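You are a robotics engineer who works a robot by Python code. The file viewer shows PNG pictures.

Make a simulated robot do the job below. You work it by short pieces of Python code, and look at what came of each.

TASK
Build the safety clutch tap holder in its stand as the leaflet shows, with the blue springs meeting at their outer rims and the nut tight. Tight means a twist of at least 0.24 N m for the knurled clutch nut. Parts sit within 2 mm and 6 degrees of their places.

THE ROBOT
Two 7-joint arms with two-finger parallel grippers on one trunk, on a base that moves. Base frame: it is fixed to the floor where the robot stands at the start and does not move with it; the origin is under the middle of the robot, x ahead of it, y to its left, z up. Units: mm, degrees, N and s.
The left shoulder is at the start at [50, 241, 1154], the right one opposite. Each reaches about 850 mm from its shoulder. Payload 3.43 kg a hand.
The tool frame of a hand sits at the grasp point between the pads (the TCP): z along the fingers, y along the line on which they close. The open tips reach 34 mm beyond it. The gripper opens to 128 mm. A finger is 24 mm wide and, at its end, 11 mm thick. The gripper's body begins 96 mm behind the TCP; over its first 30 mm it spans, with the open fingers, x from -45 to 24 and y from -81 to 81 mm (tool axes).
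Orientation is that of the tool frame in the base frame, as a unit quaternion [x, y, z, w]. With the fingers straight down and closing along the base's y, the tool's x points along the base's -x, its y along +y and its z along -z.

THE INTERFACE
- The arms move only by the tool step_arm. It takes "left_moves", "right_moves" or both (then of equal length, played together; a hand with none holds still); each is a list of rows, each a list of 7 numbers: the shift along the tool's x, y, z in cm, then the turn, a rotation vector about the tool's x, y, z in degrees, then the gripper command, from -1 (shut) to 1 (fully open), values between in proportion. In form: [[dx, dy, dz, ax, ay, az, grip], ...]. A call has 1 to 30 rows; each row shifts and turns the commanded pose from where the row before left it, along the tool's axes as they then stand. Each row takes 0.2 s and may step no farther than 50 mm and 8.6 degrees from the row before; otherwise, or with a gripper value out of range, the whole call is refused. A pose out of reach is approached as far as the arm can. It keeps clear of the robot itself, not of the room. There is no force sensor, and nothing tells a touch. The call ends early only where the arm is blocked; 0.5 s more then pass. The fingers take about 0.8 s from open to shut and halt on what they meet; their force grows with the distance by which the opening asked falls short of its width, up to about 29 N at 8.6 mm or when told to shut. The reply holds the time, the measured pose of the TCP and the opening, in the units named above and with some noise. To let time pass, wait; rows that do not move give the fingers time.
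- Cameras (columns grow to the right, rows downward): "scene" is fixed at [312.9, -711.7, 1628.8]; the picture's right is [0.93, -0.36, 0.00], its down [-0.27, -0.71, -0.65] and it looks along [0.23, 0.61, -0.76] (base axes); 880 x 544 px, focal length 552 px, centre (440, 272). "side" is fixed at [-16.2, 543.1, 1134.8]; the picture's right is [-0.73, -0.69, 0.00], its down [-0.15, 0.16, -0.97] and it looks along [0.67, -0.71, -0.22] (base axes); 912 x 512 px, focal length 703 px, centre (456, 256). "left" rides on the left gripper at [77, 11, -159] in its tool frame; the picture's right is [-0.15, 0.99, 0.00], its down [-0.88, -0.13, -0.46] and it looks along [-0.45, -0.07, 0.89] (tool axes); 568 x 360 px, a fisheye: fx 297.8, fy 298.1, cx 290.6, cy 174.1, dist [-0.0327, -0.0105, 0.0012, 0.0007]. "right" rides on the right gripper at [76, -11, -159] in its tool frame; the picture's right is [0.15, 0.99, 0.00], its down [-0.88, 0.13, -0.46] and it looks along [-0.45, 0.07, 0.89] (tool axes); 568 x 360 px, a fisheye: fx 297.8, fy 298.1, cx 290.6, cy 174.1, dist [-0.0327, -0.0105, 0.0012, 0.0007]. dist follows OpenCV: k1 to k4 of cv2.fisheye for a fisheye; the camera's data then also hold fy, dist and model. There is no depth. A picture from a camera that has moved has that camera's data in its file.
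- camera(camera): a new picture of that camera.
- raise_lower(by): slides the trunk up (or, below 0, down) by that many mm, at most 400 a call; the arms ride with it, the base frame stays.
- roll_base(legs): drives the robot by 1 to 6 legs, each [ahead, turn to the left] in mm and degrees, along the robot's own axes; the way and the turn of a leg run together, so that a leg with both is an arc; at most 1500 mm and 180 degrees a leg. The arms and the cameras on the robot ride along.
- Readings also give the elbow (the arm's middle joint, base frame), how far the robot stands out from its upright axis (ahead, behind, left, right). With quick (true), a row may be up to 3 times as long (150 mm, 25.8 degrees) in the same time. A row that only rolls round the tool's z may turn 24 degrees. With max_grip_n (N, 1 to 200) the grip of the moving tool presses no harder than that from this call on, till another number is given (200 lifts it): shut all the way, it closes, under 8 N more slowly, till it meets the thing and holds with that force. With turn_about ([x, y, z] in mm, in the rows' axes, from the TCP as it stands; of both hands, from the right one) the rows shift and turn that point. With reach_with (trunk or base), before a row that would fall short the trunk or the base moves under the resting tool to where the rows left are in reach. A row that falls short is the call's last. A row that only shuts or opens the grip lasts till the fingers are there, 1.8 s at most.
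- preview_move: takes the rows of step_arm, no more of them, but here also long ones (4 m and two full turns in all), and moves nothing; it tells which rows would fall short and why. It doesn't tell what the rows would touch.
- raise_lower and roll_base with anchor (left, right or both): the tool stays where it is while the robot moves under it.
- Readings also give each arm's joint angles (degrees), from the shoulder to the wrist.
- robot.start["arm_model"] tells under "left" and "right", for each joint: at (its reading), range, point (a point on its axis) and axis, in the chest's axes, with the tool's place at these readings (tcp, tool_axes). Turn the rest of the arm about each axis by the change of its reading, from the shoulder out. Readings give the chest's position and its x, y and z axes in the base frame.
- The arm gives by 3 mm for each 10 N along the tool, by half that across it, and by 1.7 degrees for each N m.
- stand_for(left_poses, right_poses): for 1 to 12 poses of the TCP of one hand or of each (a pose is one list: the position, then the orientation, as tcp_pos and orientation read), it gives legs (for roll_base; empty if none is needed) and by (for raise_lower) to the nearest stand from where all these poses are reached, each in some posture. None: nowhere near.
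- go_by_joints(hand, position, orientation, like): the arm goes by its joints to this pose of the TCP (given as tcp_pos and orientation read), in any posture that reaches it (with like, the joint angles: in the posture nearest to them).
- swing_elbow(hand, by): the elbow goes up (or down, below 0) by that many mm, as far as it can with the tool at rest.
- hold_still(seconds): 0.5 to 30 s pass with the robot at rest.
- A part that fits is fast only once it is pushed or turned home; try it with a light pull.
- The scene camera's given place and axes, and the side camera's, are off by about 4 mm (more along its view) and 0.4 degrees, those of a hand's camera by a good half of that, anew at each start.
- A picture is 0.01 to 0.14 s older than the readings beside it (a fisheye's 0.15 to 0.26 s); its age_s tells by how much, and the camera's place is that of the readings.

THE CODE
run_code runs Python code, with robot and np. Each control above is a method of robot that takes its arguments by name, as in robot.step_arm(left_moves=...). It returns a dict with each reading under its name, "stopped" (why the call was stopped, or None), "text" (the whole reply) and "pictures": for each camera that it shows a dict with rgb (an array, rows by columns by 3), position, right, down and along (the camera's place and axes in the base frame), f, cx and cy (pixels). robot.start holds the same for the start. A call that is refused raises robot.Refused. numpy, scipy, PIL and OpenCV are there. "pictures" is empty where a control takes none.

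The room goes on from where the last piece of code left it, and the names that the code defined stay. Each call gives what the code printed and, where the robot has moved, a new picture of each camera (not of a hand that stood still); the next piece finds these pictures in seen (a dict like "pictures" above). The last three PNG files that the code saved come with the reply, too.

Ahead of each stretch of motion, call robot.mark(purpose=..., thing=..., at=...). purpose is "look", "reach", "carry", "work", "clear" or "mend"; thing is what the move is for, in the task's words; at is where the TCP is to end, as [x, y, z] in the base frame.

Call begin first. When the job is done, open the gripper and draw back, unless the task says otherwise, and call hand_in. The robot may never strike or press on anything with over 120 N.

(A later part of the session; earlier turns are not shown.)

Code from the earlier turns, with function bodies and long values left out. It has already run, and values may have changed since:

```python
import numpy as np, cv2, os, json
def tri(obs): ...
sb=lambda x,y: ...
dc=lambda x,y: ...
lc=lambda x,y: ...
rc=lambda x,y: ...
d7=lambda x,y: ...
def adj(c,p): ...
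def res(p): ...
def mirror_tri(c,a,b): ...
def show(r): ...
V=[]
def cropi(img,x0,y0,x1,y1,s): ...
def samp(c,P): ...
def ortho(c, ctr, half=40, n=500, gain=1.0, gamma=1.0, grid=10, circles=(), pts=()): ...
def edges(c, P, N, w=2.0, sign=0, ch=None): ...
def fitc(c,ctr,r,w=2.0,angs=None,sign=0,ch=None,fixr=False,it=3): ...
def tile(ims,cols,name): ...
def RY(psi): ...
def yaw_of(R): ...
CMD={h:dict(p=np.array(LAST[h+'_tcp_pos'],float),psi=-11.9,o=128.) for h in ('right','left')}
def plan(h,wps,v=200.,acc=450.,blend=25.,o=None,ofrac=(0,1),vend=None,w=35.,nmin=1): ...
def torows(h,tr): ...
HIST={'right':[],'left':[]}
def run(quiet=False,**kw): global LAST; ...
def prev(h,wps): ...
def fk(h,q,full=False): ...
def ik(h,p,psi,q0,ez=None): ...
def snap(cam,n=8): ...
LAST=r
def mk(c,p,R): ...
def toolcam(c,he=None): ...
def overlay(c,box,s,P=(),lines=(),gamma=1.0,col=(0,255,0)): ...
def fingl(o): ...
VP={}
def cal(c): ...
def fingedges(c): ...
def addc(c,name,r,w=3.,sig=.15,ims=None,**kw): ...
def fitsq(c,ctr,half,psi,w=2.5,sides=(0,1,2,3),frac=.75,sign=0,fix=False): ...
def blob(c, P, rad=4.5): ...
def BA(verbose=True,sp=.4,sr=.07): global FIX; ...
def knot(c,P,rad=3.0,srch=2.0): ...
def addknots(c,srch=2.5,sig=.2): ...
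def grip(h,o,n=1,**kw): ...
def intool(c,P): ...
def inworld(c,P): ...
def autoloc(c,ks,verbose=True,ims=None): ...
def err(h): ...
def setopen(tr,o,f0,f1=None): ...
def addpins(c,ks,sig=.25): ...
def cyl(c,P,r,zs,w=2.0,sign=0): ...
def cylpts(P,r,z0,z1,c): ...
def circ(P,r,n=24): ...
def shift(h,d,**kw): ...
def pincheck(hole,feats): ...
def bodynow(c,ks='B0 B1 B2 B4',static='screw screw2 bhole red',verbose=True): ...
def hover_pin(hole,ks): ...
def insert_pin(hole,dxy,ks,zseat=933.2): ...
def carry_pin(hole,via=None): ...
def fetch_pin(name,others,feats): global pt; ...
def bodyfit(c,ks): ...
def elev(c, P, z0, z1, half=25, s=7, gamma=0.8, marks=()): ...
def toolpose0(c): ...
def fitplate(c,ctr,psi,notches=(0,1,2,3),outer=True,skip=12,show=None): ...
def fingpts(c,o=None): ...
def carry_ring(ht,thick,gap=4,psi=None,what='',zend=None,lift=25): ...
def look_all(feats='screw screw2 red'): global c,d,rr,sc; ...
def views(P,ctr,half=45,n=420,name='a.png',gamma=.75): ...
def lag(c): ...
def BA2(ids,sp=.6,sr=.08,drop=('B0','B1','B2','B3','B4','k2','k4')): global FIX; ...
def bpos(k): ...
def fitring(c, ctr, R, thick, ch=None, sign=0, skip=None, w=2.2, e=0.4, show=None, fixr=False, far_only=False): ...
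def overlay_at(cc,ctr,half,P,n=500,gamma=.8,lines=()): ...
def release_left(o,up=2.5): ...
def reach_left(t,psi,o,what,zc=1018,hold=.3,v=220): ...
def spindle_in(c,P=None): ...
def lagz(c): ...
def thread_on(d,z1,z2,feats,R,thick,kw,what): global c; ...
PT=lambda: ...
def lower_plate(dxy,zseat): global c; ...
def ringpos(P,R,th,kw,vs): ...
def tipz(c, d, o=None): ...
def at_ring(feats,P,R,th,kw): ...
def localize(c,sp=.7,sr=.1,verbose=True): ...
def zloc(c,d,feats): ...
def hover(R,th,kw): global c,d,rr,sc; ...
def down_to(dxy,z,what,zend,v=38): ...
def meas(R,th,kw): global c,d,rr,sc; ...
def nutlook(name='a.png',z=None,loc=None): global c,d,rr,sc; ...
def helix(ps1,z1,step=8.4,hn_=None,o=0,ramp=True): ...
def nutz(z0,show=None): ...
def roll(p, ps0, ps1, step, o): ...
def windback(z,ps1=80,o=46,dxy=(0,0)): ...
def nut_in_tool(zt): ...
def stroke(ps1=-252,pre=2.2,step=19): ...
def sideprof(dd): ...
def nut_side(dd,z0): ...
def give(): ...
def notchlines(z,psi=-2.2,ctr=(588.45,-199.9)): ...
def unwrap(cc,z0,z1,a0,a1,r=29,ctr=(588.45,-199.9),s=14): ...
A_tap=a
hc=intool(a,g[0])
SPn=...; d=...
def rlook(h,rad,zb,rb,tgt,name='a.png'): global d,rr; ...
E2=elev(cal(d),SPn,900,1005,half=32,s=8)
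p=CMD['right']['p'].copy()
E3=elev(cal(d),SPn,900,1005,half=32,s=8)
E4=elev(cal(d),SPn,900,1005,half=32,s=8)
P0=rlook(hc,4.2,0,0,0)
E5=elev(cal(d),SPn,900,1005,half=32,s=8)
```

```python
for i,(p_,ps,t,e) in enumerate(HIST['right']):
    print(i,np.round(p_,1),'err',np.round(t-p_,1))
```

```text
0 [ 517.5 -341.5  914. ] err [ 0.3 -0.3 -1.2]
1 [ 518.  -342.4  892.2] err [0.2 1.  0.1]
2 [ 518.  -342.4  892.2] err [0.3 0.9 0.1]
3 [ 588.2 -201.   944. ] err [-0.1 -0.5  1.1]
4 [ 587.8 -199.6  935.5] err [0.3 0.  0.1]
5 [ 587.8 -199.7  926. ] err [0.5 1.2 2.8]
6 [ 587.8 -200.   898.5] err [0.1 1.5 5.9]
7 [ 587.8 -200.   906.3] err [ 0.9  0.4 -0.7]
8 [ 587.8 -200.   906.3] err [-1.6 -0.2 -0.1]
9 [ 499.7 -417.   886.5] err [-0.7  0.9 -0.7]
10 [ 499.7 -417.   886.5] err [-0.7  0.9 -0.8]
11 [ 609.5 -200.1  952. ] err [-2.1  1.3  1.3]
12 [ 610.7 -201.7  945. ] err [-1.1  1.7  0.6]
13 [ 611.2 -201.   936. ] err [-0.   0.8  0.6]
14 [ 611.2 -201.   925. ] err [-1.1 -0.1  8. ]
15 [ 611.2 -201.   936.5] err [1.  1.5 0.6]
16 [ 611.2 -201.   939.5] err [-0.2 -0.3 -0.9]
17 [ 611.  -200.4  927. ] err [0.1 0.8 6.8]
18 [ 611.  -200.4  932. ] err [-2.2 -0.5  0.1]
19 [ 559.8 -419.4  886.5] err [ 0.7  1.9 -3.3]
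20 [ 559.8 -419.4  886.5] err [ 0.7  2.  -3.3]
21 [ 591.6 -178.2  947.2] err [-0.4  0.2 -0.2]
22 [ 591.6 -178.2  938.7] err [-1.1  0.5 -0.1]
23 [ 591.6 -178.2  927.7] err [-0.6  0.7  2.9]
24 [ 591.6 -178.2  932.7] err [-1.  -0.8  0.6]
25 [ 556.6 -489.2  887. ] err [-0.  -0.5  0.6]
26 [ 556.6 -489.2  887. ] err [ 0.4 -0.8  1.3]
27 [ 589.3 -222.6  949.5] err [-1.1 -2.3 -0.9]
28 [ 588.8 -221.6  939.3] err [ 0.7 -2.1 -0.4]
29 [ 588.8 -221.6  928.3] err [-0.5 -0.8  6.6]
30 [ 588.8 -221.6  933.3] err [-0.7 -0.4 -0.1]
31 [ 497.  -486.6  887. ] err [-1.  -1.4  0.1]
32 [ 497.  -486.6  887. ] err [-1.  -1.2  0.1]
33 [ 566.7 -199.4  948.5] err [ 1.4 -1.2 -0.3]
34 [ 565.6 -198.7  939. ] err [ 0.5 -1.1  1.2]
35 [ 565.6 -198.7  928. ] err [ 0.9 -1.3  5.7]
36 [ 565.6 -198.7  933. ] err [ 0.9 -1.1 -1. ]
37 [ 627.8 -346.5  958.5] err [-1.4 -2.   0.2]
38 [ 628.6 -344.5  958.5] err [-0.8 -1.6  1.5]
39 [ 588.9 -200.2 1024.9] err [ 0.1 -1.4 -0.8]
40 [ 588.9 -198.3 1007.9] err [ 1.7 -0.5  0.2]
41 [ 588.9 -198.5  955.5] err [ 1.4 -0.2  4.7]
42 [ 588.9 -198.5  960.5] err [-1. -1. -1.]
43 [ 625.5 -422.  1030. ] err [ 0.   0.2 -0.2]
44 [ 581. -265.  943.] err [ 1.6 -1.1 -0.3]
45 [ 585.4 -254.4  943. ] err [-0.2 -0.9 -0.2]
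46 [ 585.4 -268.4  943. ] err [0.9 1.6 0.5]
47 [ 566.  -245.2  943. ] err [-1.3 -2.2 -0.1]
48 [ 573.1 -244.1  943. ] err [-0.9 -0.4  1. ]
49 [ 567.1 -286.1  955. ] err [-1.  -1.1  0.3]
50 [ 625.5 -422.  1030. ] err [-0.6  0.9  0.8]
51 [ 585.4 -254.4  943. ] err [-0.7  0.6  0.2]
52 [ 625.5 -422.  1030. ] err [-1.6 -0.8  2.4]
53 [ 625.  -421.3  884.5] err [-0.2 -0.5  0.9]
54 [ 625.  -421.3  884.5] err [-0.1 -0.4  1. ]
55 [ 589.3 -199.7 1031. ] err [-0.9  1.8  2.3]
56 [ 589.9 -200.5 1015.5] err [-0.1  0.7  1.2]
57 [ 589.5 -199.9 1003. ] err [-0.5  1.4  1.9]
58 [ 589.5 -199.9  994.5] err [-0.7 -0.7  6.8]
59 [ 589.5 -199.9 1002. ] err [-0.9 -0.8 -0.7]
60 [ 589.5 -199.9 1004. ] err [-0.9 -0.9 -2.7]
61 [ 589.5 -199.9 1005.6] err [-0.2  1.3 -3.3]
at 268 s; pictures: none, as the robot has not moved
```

```python
sc=snap('scene',12)
views_t=[A_tap,sc,V[191],V[194]]
for zs,r in (([884,888,892,896],4.2),([862,866,870],3.4)):
    A_=[];b_=[]
    for v in views_t:
        n,t,w=cyl(cal(v),[622.2,-491.3,0],r,zs,w=2.2); A_.append(n[:2]); b_.append(np.median(t)); print(v['cam'],n[:2].round(2),t.round(1),w.round(1))
    print(zs,np.array([622.2,-491.3])+np.linalg.lstsq(np.array(A_),np.array(b_),rcond=None)[0])
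tile([elev(cal(v),[622.2,-491.3,0],835,915,half=15,s=12) for v in views_t],4,'b.png')
prev('right',[[589.5,-200,1040,-2.6],[600,-290,1040,-2.6],[622,-491,960,-2.6],[622,-491,912,-2.6],[622,-491,960,-2.6],[600,-290,1095,-2.6],[589,-200,1095,-2.6],[589,-200,1030,-2.6]])
```

```text
right [0.63 0.78] [-0.3 -0.2 -0.4 -0.3] [ 9.8 10.   9.9  9.9]
scene [-0.58  0.81] [ 0.3  0.2 -0.1  0.6] [9.  9.  9.4 8.2]
left [ 0.99 -0.15] [-0.9 -0.7 -0.8 -0.8] [8.5 8.3 8.5 8.5]
right [0.63 0.78] [-0.1 -0.1 -0.1 -0.2] [9.1 9.2 9.4 9.5]
[884, 888, 892, 896] [ 621.6  -491.21]
right [0.63 0.78] [-0.3 -0.3 -0.2] [7.4 7.3 7.3]
scene [-0.58  0.81] [ 0.1  0.1 -0.2] [6.3 6.8 6. ]
left [ 0.99 -0.15] [-0.5 -0.6 -0.6] [7.  7.  6.7]
right [0.63 0.78] [-0.2  0.  -0.1] [7.2 6.8 6.9]
[862, 866, 870] [ 621.78 -491.3 ]
every row is in reach
at 268 s; pictures: scene, side, b.png
```

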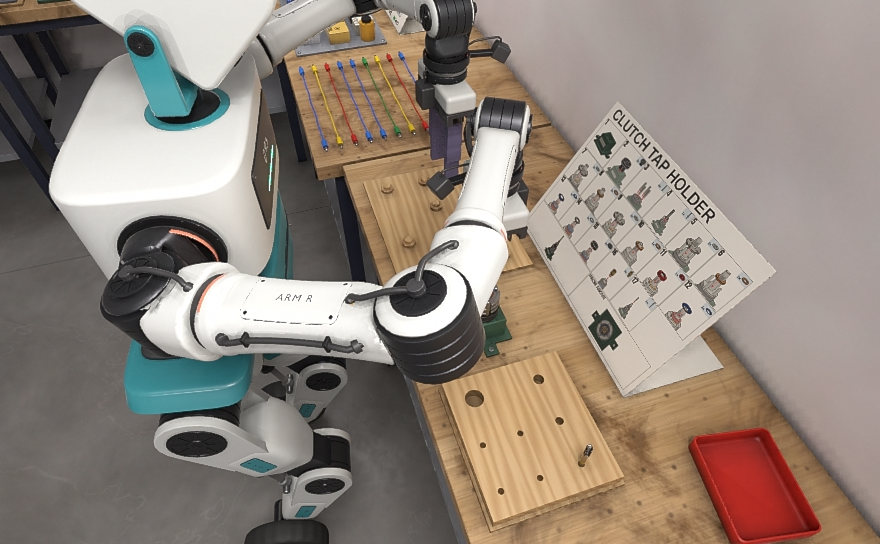

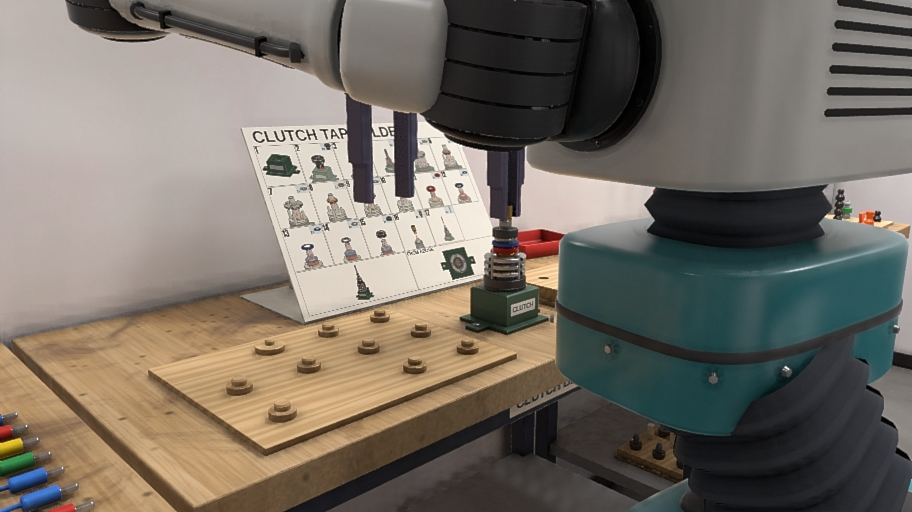

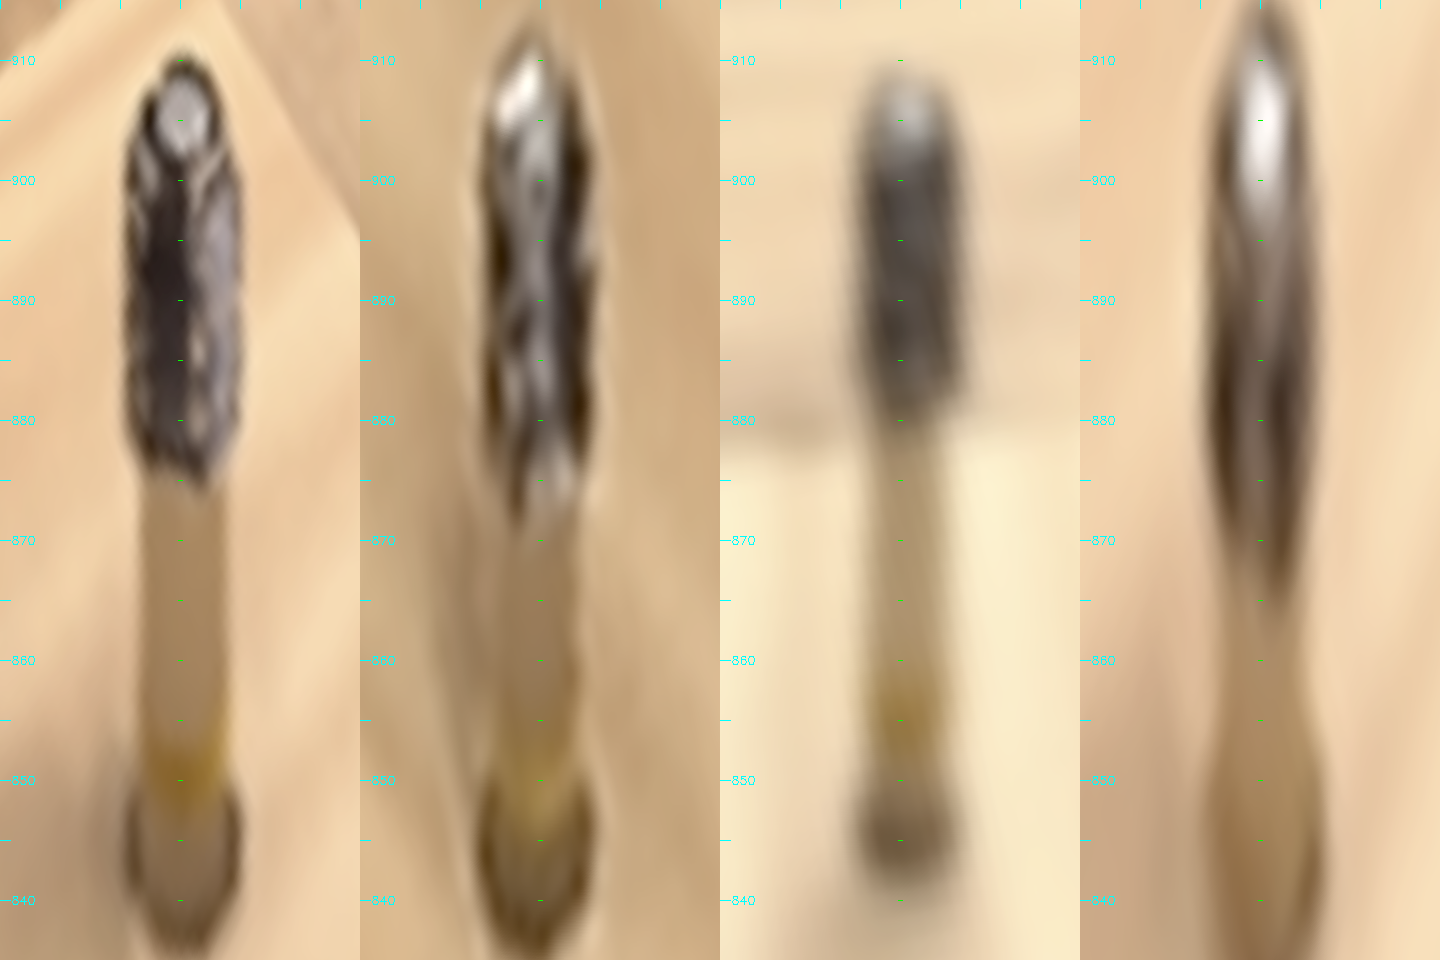

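```python
p=CMD['right']['p'].copy(); q=np.array([p[0],p[1],999.0])
run(right=plan('right',[q],v=25),quiet=True)
robot.mark(purpose='clear',thing='brass collet',at=[589,-200,1030])
run(right=[(q+[0,0,1],-2.6,32),(q+[0,0,2],-2.6,32),(q+[0,0,2],-2.6,32)],quiet=True)
robot.mark(purpose='reach',thing='tap',at=[622,-491,905])
tr=plan('right',[[p[0],p[1],1040],[598,-275,1040],[622.3,-491.0,985],[622.3,-491.0,905.3]],blend=[15,35,30],v=220,vend=(45,12))
run(right=tr)
a=snap('right',8); sc=snap('scene',6); d=snap('side',8); c=snap('left',8); VP[c['id']]=VP[193]; autoloc(c,'screw2 red brC plateC washer blueNear',False)
autoloc(a,'shole bhole ph1 ph2 ph3 ph4')
T=np.array([621.7,-491.25,905.5]); print(intool(a,T), cyl(cal(a),T,4.75,[886,890,894,898]))
tile([overlay_at(cal(v),T-[0,0,20],40,circ(T,2.2,12)+circ(T-[0,0,24],4.75,16)+circ(T-[0,0,60],3.6,16),lines=fingpts(a),n=600) for v in (a,sc)]+[cv2.resize(elev(cal(d),SPn,875,990,half=57.5,s=5),(600,600))],3,'a.png')
```

```text
right t 272.1 cmd [ 622.3 -491.   905.3] -2.6 err [-0.7  0.4 -1.2] ypr [-2.86  0.    0.  ] open 31.6 J [95.6, 50.7, -101.2, 74.7, -84.8, 84.4, -165.7] chest [168.4, -17.8, 1151.2]
loc right 205 true [ 622.16 -490.61  904.12] true-cmd [-0.14  0.39 -1.18] ypr [-2.77 -0.01  0.04] n 10 max 1.10
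[ 0.43 -0.67 -1.39] (array([-0.12,  0.99,  0.  ]), array([-0.12, -0.12, -0.17, -0.17]), array([10.35, 10.25, 10.05,  9.85]))
at 272 s; pictures: scene, right, side, a.png
```

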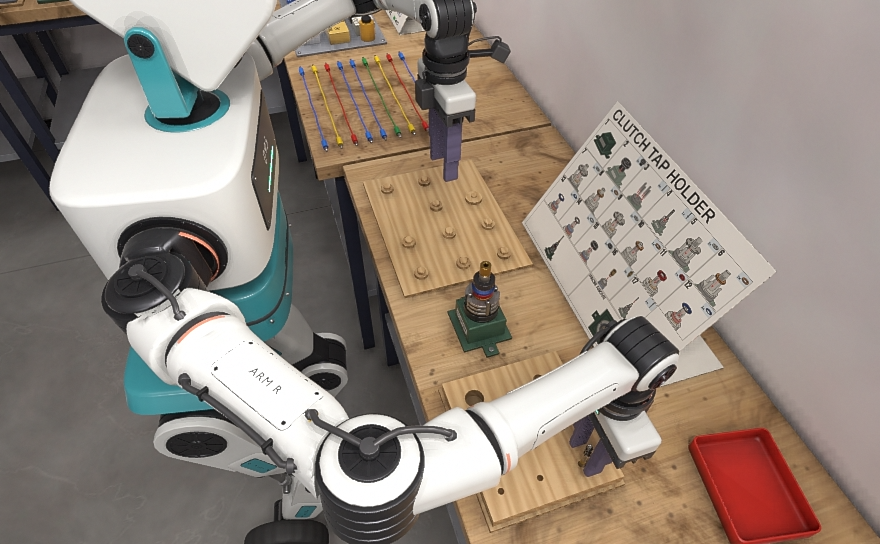

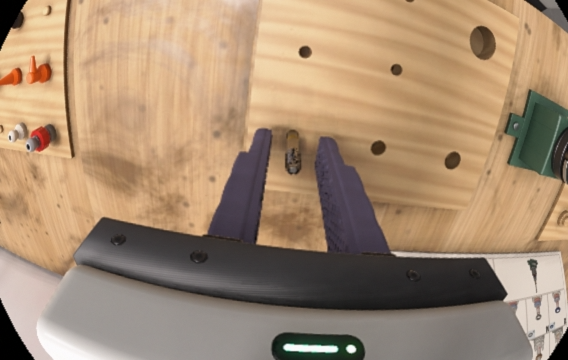

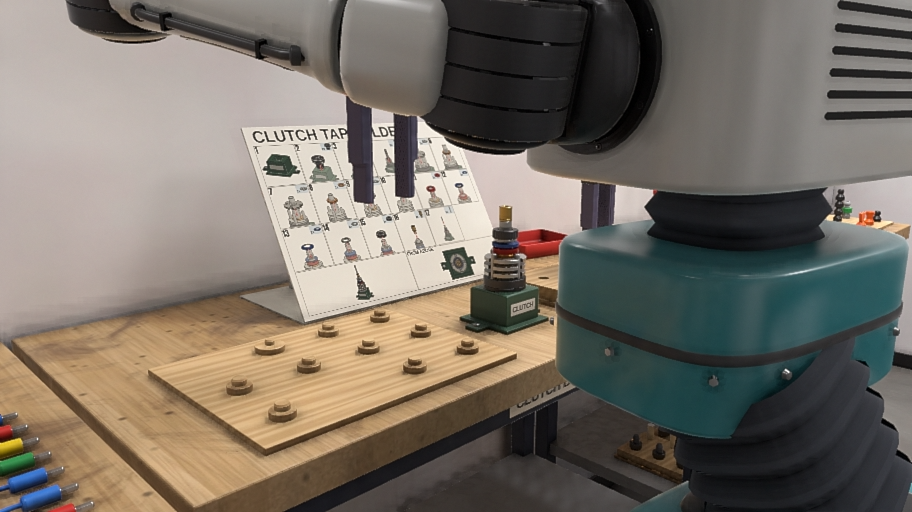

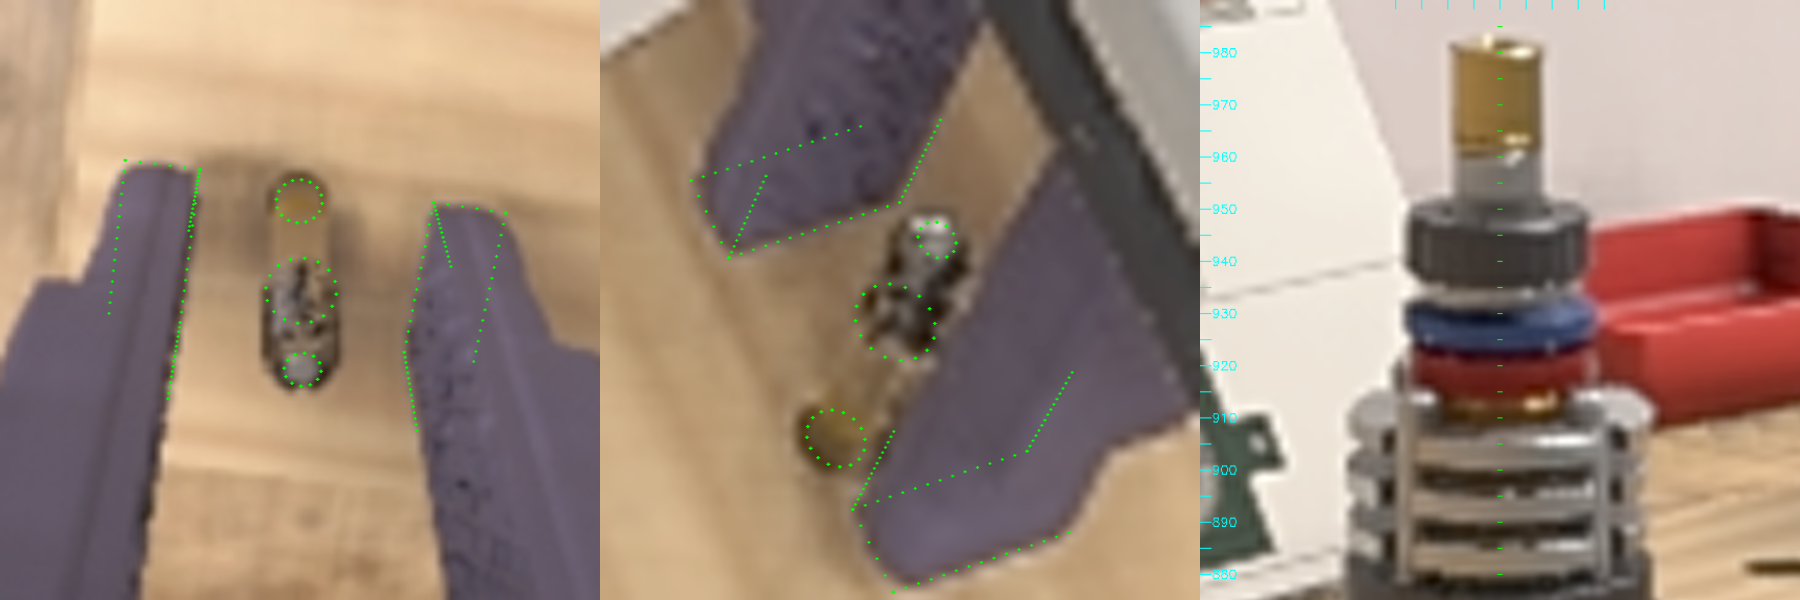

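```python
CB=np.array([588.8,-199.5,981.]); print([fitc(cal(v),CB,4.25,2,sign=1,fixr=True)[0].round(2) for v in (sc,c)],cyl(cal(d),CB,8.75,[968,972,976])[1])
grip('right',0)
if abs(LAST['right_opening']-8.8)<2.2:
    p=CMD['right']['p']; t=CB+[.9,-.3,0]
    robot.mark(purpose='carry',thing='tap',at=[589,-200,1045])
    tr=plan('right',[[p[0],p[1],p[2]+75],[t[0]+12,t[1]-90,1086],[t[0],t[1],1086],[t[0],t[1],1071]],blend=[30,45,13],v=200,acc=300,vend=(40,8))
    run(right=tr)
    rr=snap('right',8); d=snap('side',12); sc=snap('scene',6); c=snap('left',8)
    autoloc(rr,'screw screw2 bhole red'); VP[c['id']]=VP[193]; autoloc(c,'screw2 red brC plateC washer blueNear',False)
    AXT=[inworld(rr,[0.4,0,z]) for z in (40,50,60,70,80)]; print(AXT[-1])
    ims=[overlay_at(cal(v),CB+[0,0,20],40,AXT+circ(CB,4.25,16),n=700,gamma=.7) for v in (rr,c)]
    tile(ims,2,'a.png'); tile([elev(cal(d),CB,965,1050,half=22,s=11)],1,'b.png')
```

```text
[array([ 589.58, -199.04,  981.  ]), array([ 587.41, -201.11,  981.  ])] [0.35 0.35 0.4 ]
right t 272.9 cmd [ 622.3 -491.   905.3] -2.6 err [-0.8  0.3 -1.2] ypr [-2.86  0.    0.  ] open 8.3 J [95.6, 50.8, -101.2, 74.8, -84.8, 84.4, -165.7] chest [168.4, -17.9, 1151.2]
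right t 276.2 cmd [ 589.7 -199.8 1071. ] -2.6 err [-1.5 -1.   0.2] ypr [-2.86  0.    0.  ] open 8.3 J [112.9, 25.7, -92.3, 91.7, -69.1, 96.9, -122.2] chest [167.4, -17.3, 1152.8]
loc right 207 true [ 588.02 -199.89 1072.99] true-cmd [-1.68 -0.09  1.99] ypr [-2.77  0.02  0.05] n 8 max 0.66
[ 587.59 -199.8   992.99]
at 276 s; pictures: scene, right, side, a.png, b.png
```

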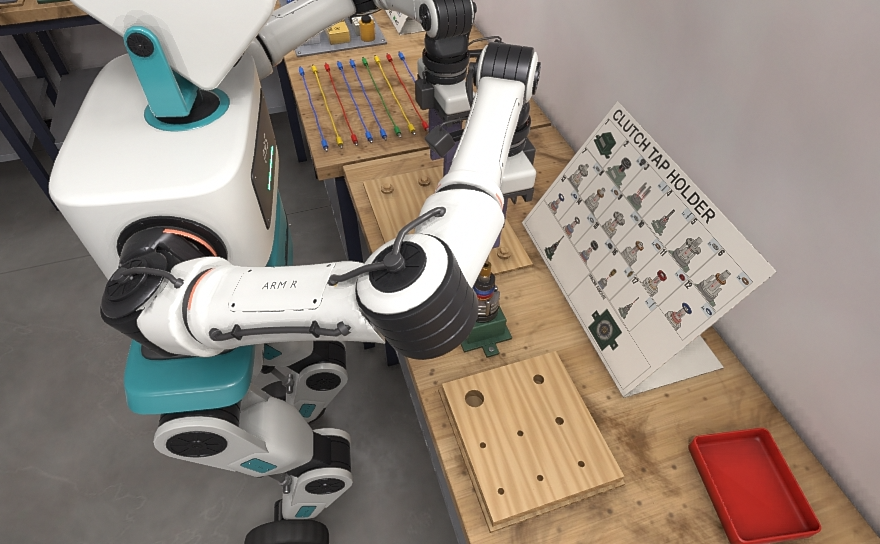

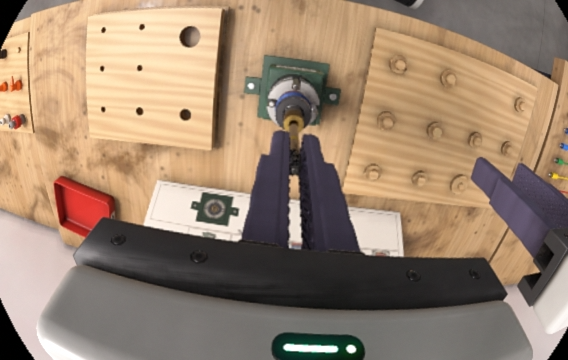

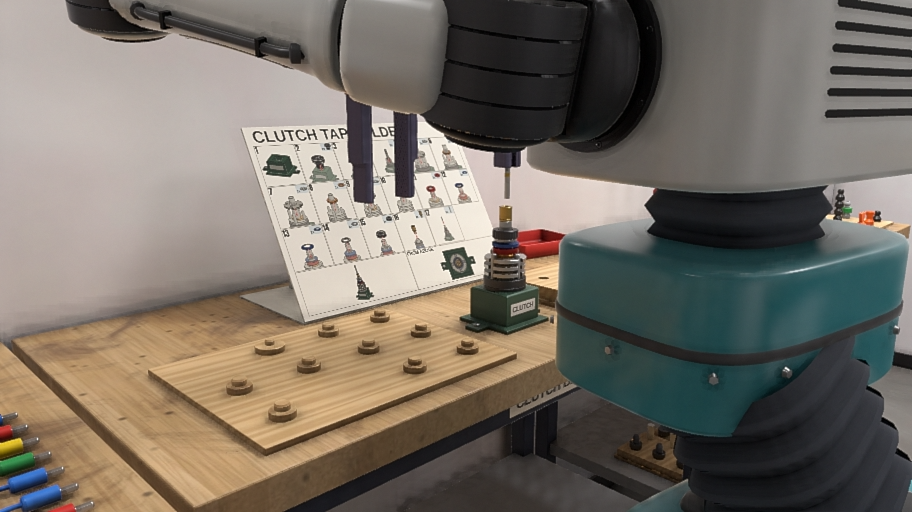

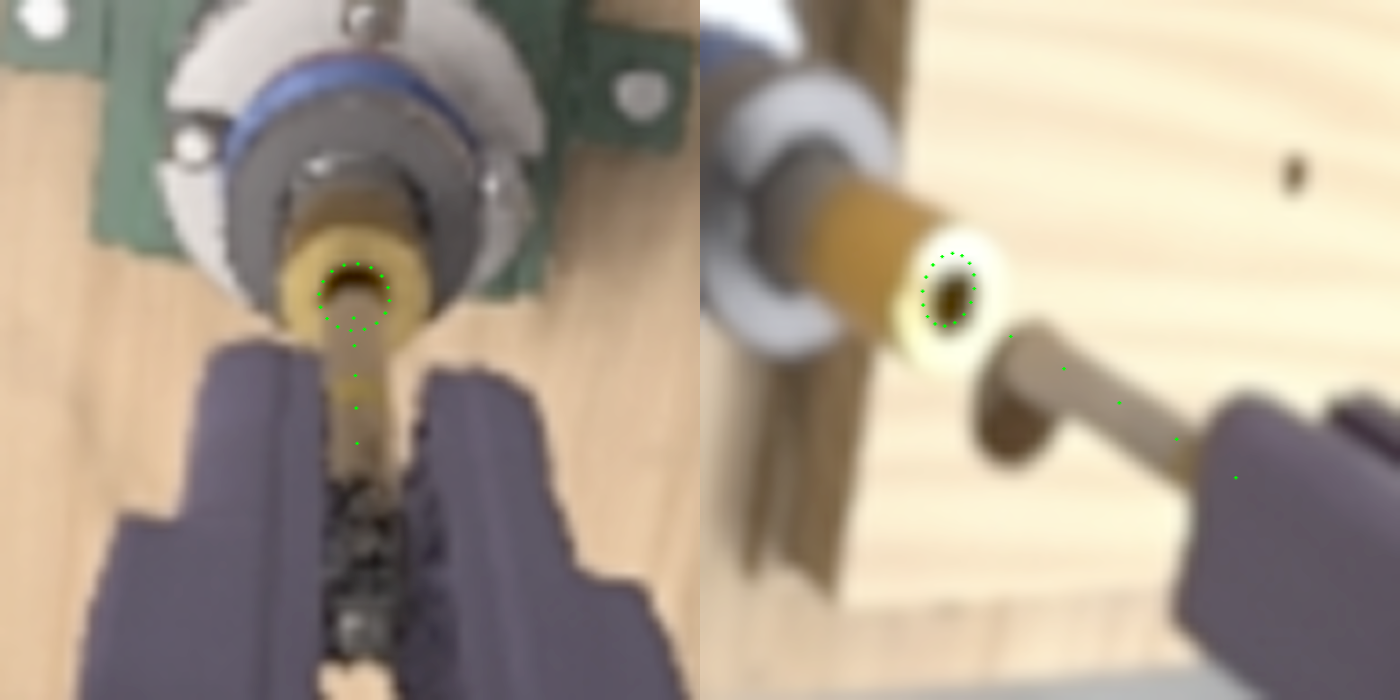

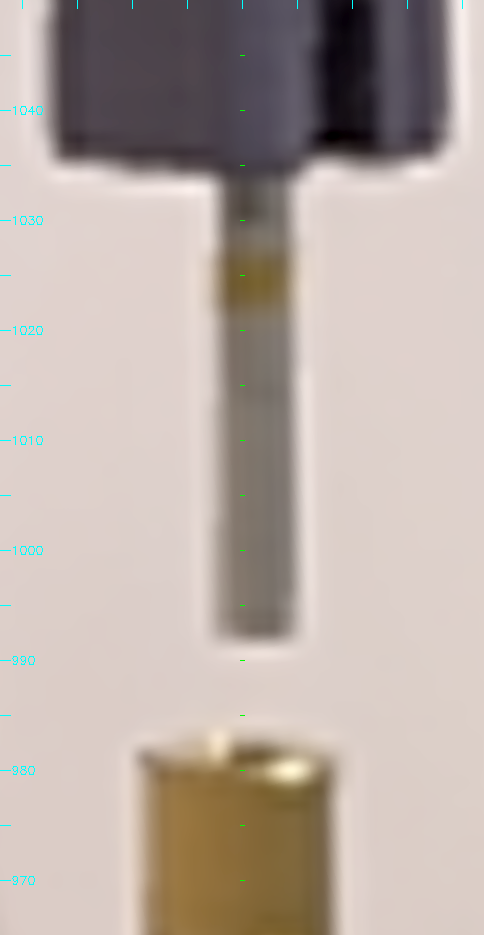

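```python
def axis_xy(vs,P,r,zss,w=2.5):
    A_=[];b_=[]
    for v,zs in zip(vs,zss):
        n,t,wd=cyl(cal(v),P,r,zs,w=w); A_.append(n[:2]); b_.append(np.median(t)); print('  ',v['cam'],n[:2].round(2),t.round(2),wd.round(1))
    A_=np.array(A_); s=np.linalg.lstsq(A_,np.array(b_),rcond=None)[0]; return np.array(P[:2])+s,(A_@s-b_).round(2),np.array(b_),A_
ta=axis_xy((rr,d,c),[587.6,-199.5,0],3.6,([995,998,1001],[995,998,1001],[1000,1003,1006]),1.8); print('tap',ta[:2])
co=axis_xy((rr,d,c),[589.0,-199.5,0],8.75,([979,980,981],[970,974,978],[968,971,974]),1.8); print('collet',co[:2])
print('bore right cam',fitc(cal(rr),CB,8.75,1.5,sign=0,fixr=True,angs=np.r_[60:120:5,150:215:5,240:300:5])[0])
print('bore left cam',fitc(cal(c),CB,3.2,2,sign=1)[:3])
```

```text
right [-0.13  0.99] [-0.4  -0.52  0.77] [7.2 6.9 9.2]
   side [0.78 0.63] [-0.3  -0.32 -0.3 ] [7.6 7.6 7.6]
   left [ 0.92 -0.39] [-0.85 -1.12 -1.12] [8.3 7.6 7.5]
tap (array([ 586.77, -199.59]), array([ 0.42, -0.4 ,  0.4 ]))
   right [-0.13  0.99] [0.3  0.27 0.3 ] [17.8 17.7 17.7]
   side [0.78 0.63] [0.17 0.2  0.25] [17.4 17.4 17.4]
   left [ 0.92 -0.39] [-1.52 -1.5  -1.07] [18.  18.1 17.5]
collet (array([ 588.14, -198.84]), array([ 0.46, -0.45,  0.45]))
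bore right cam [ 588.65 -199.34  981.  ]
bore left cam (array([ 587.34, -200.48,  981.  ]), np.float64(3.693158200267598), np.float64(0.13030112264564903))
at 276 s; pictures: none, as the robot has not moved
```

```python
p=CMD['right']['p']+[1.3,.7,0]
run(right=plan('right',[[p[0],p[1],1068.5],[p[0],p[1],1063.0]],v=25,blend=2))
def taplook():
    global rr,d,c
    rr=snap('right',8); d=snap('side',12); c=snap('left',8)
    autoloc(rr,'screw screw2 bhole red'); VP[c['id']]=VP[193]; autoloc(c,'screw2 red brC plateC washer blueNear',False)
taplook()
Pq=[589.0,-199.3,0]
ta=axis_xy((rr,d,c),[588.4,-199.3,0],3.6,([1003,1007,1011],[987,990,993],[995,998,1001]),1.8)
co=axis_xy((rr,d,c),[588.4,-199.3,0],8.75,([979,980,981],[970,974,978],[968,971,974]),1.8)
e=np.linalg.lstsq(ta[3],co[2]-ta[2],rcond=None)[0]; print('need',e,ta[3]@e-(co[2]-ta[2]))
ims=[overlay_at(cal(v),CB+[0,0,10],30,circ(CB,4.25,16),n=600,gamma=.7) for v in (rr,c)]+[cv2.resize(elev(cal(d),CB,965,1015,half=25,s=12),(600,600))]
tile(ims,3,'a.png')
```

```text
right t 277.0 cmd [ 591.  -199.1 1063. ] -2.6 err [ 1.  -2.1  0.6] ypr [-2.86 -0.   -0.11] open 8.3 J [112.1, 25.5, -92.7, 91.5, -69.9, 96.3, -122.5] chest [167.4, -17.3, 1152.8]
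loc right 209 true [ 591.92 -200.23 1063.38] true-cmd [ 0.92 -1.13  0.38] ypr [-2.74 -0.06 -0.04] n 8 max 0.19
   right [-0.14  0.99] [-0.22 -1.27 -1.32] [8.9 7.1 6.9]
   side [0.78 0.63] [1.62 1.65 1.65] [7.5 7.5 7.5]
   left [ 0.92 -0.39] [1.8 1.8 1.8] [7.2 7.2 7.2]
   right [-0.14  0.99] [0.05 0.02 0.02] [17.3 17.2 17.1]
   side [0.78 0.63] [0.52 0.55 0.6 ] [17.4 17.4 17.4]
   left [ 0.92 -0.39] [-0.97 -1.1  -0.52] [18.2 18.4 17.3]
need [-2.44  1.08] [ 0.11 -0.11  0.11]
at 277 s; pictures: scene, right, side, a.png
```

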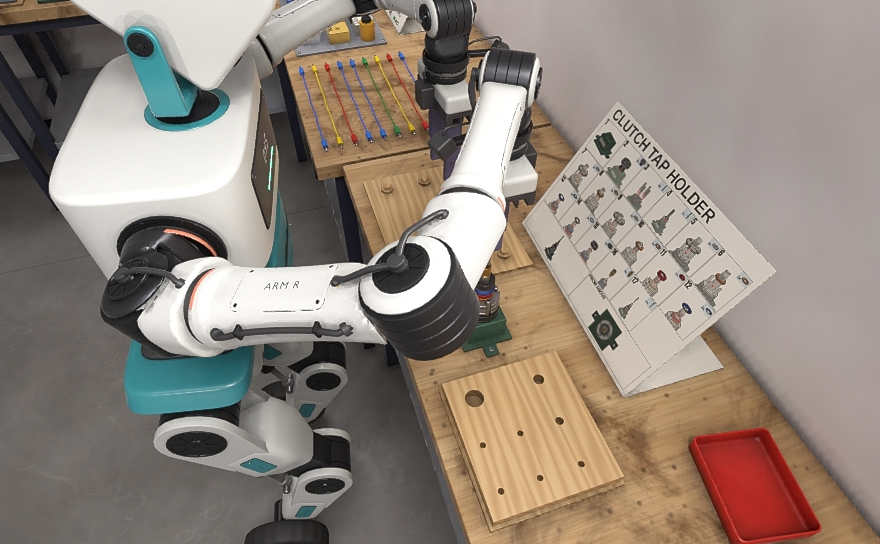

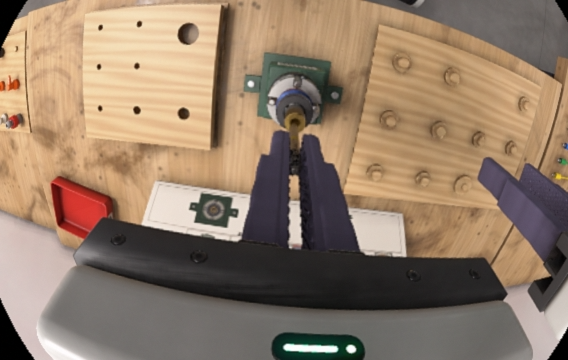

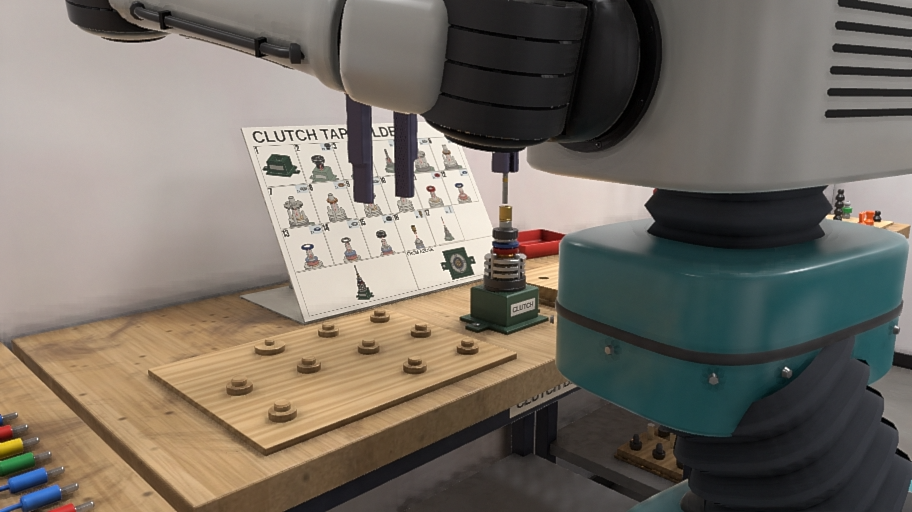

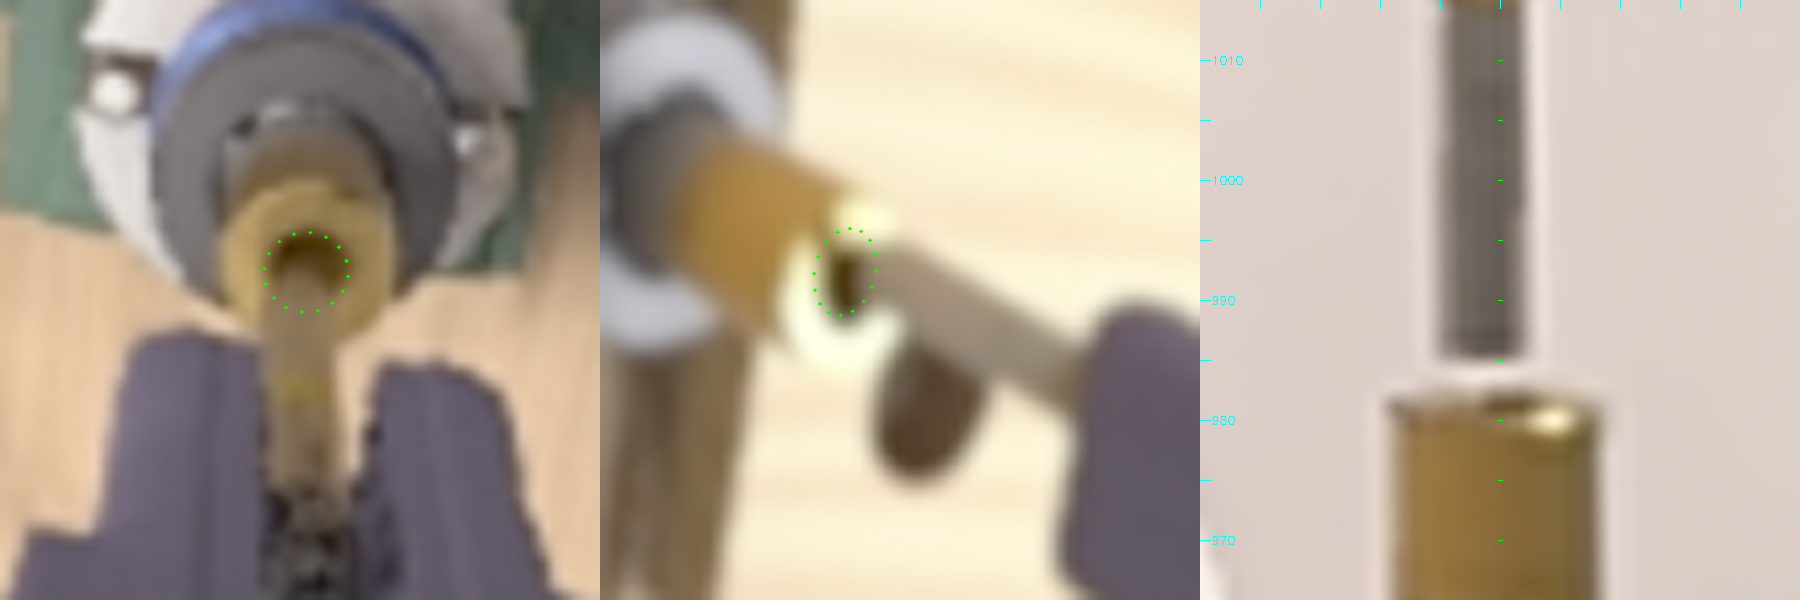

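```python
def tapneed(zb):
    taplook()
    ta=axis_xy((rr,d,c),[588.4,-199.3,0],3.6,([zb+19,zb+23,zb+26],[max(zb+2,986)+k for k in (0,3,6)],[max(zb+10,994)+k for k in (0,3,6)]),2.0)
    co=axis_xy((rr,d,c),[588.4,-199.3,0],8.75,([979,980,981],[970,974,978],[968,971,974]),1.8)
    e=np.linalg.lstsq(ta[3],co[2]-ta[2],rcond=None)[0]; print('need',e,ta[3]@e-(co[2]-ta[2]))
    ims=[overlay_at(cal(v),CB+[0,0,10],30,circ(CB,4.25,16),n=600,gamma=.7) for v in (rr,c)]+[cv2.resize(elev(cal(d),CB,965,1015,half=25,s=12),(600,600))]
    tile(ims,3,'a.png'); return e
p=CMD['right']['p']+[-1.2,.4,-1.8]
run(right=plan('right',[p],v=8,nmin=2))
e=tapneed(983)
```

```text
right t 277.8 cmd [ 589.8 -198.7 1061.2] -2.6 err [ 0.  -0.7  0. ] ypr [-2.86  0.    0.  ] open 8.3 J [111.9, 25.6, -92.8, 92.1, -70.1, 96.0, -122.0] chest [167.3, -17.3, 1152.8]
loc right 211 true [ 590.77 -199.06 1060.56] true-cmd [ 0.97 -0.36 -0.64] ypr [-2.81 -0.08  0.01] n 8 max 0.20
   right [-0.12  0.99] [0.85 0.05 0.17] [8.6 7.  6.6]
   side [0.78 0.63] [1.57 1.52 1.42] [7.5 7.5 7.4]
   left [ 0.92 -0.39] [0.82 0.8  0.7 ] [7.6 7.8 7.7]
   right [-0.12  0.99] [-0.15 -0.17 -0.17] [18.1 18.  17.9]
   side [0.78 0.63] [0.52 0.55 0.6 ] [17.4 17.4 17.4]
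   left [ 0.92 -0.39] [-0.95 -1.05 -0.57] [18.2 18.4 17.4]
need [-1.59 -0.17] [ 0.37 -0.37  0.36]
at 278 s; pictures: scene, side, a.png
```

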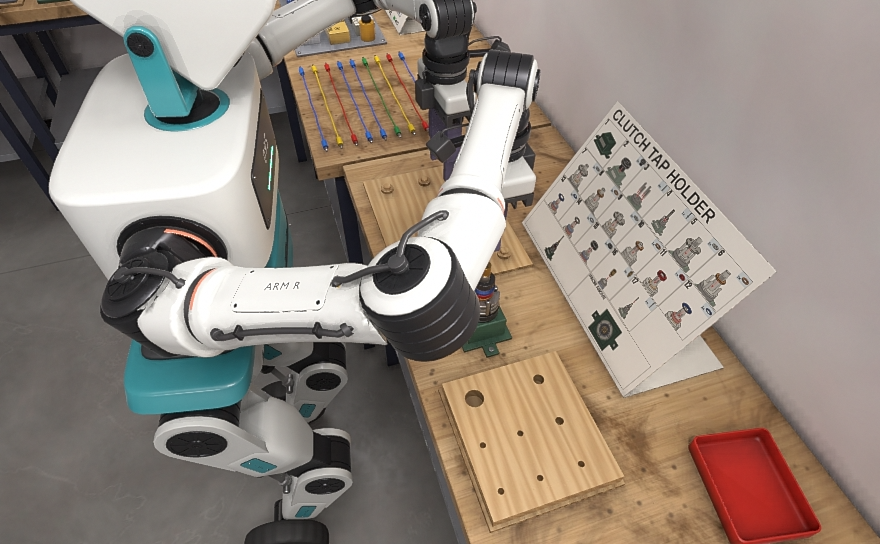

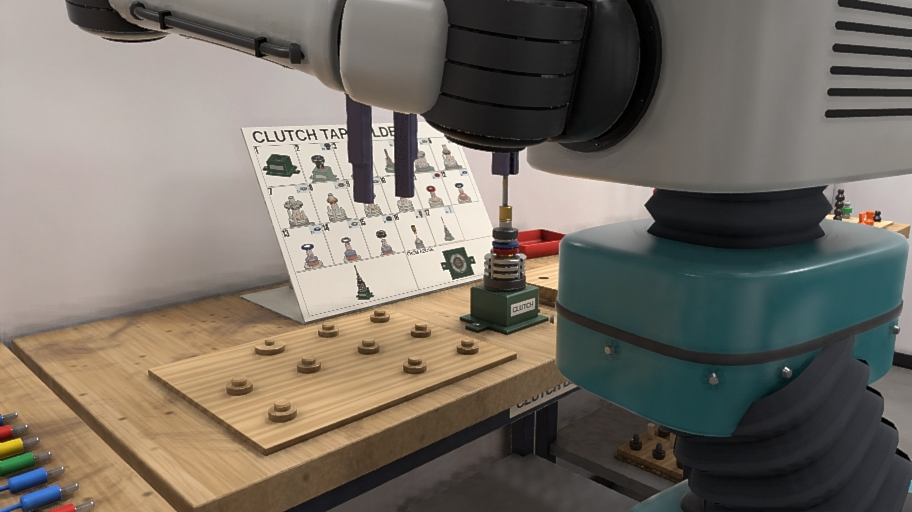

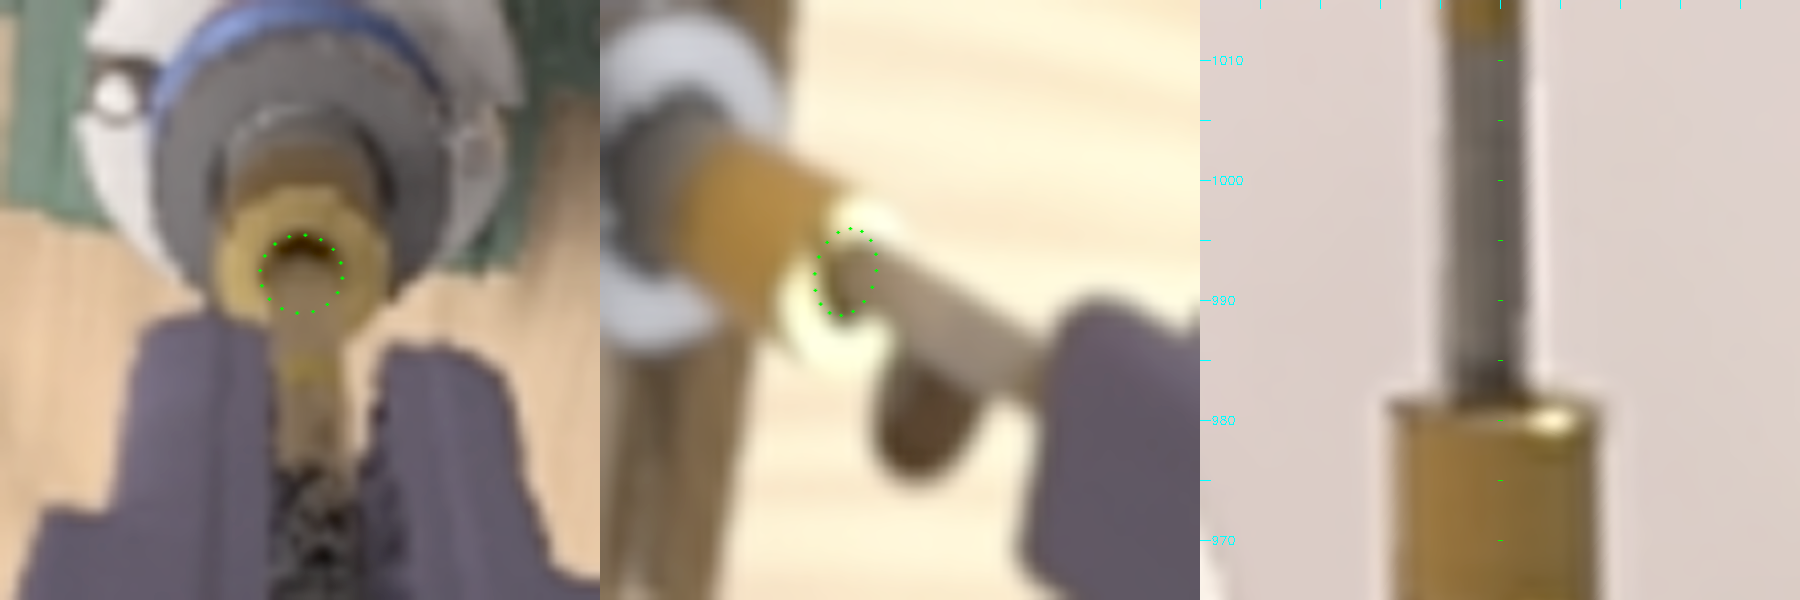

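```python
robot.mark(purpose='work',thing='tap',at=[589,-199,1040])
p=CMD['right']['p']+[-1.1,-.1,0]
run(right=[(p,-2.6,0),(p+[0,0,-.6],-2.6,0),(p+[0,0,-2],-2.6,0),(p+[0,0,-3.5],-2.6,0),(p+[0,0,-5],-2.6,0)])
e=tapneed(978)
```

```text
right t 279.1 cmd [ 588.7 -198.8 1056.2] -2.6 err [-0.6 -0.4 -0.2] ypr [-2.86 -0.12 -0.11] open 8.3 J [111.6, 25.9, -92.9, 93.1, -70.5, 95.5, -121.4] chest [167.4, -17.4, 1152.8]
loc right 213 true [ 588.47 -198.94 1056.41] true-cmd [-0.23 -0.14  0.21] ypr [-2.77 -0.17 -0.03] n 8 max 0.45
   right [-0.12  0.99] [1.22 0.95 0.8 ] [8.7 6.6 6.2]
   side [0.78 0.63] [0.32 0.32 0.37] [7.7 7.6 7.6]
   left [ 0.92 -0.39] [-1.3  -1.3  -1.35] [7.5 7.7 7.7]
   right [-0.12  0.99] [-0.02 -0.02  0.  ] [18.  17.9 17.8]
   side [0.78 0.63] [0.5  0.55 0.6 ] [17.4 17.4 17.4]
   left [ 0.92 -0.39] [-1.1  -1.07 -0.52] [18.5 18.4 17.3]
need [ 0.34 -0.6 ] [ 0.34 -0.33  0.33]
at 279 s; pictures: scene, right, side, a.png
```

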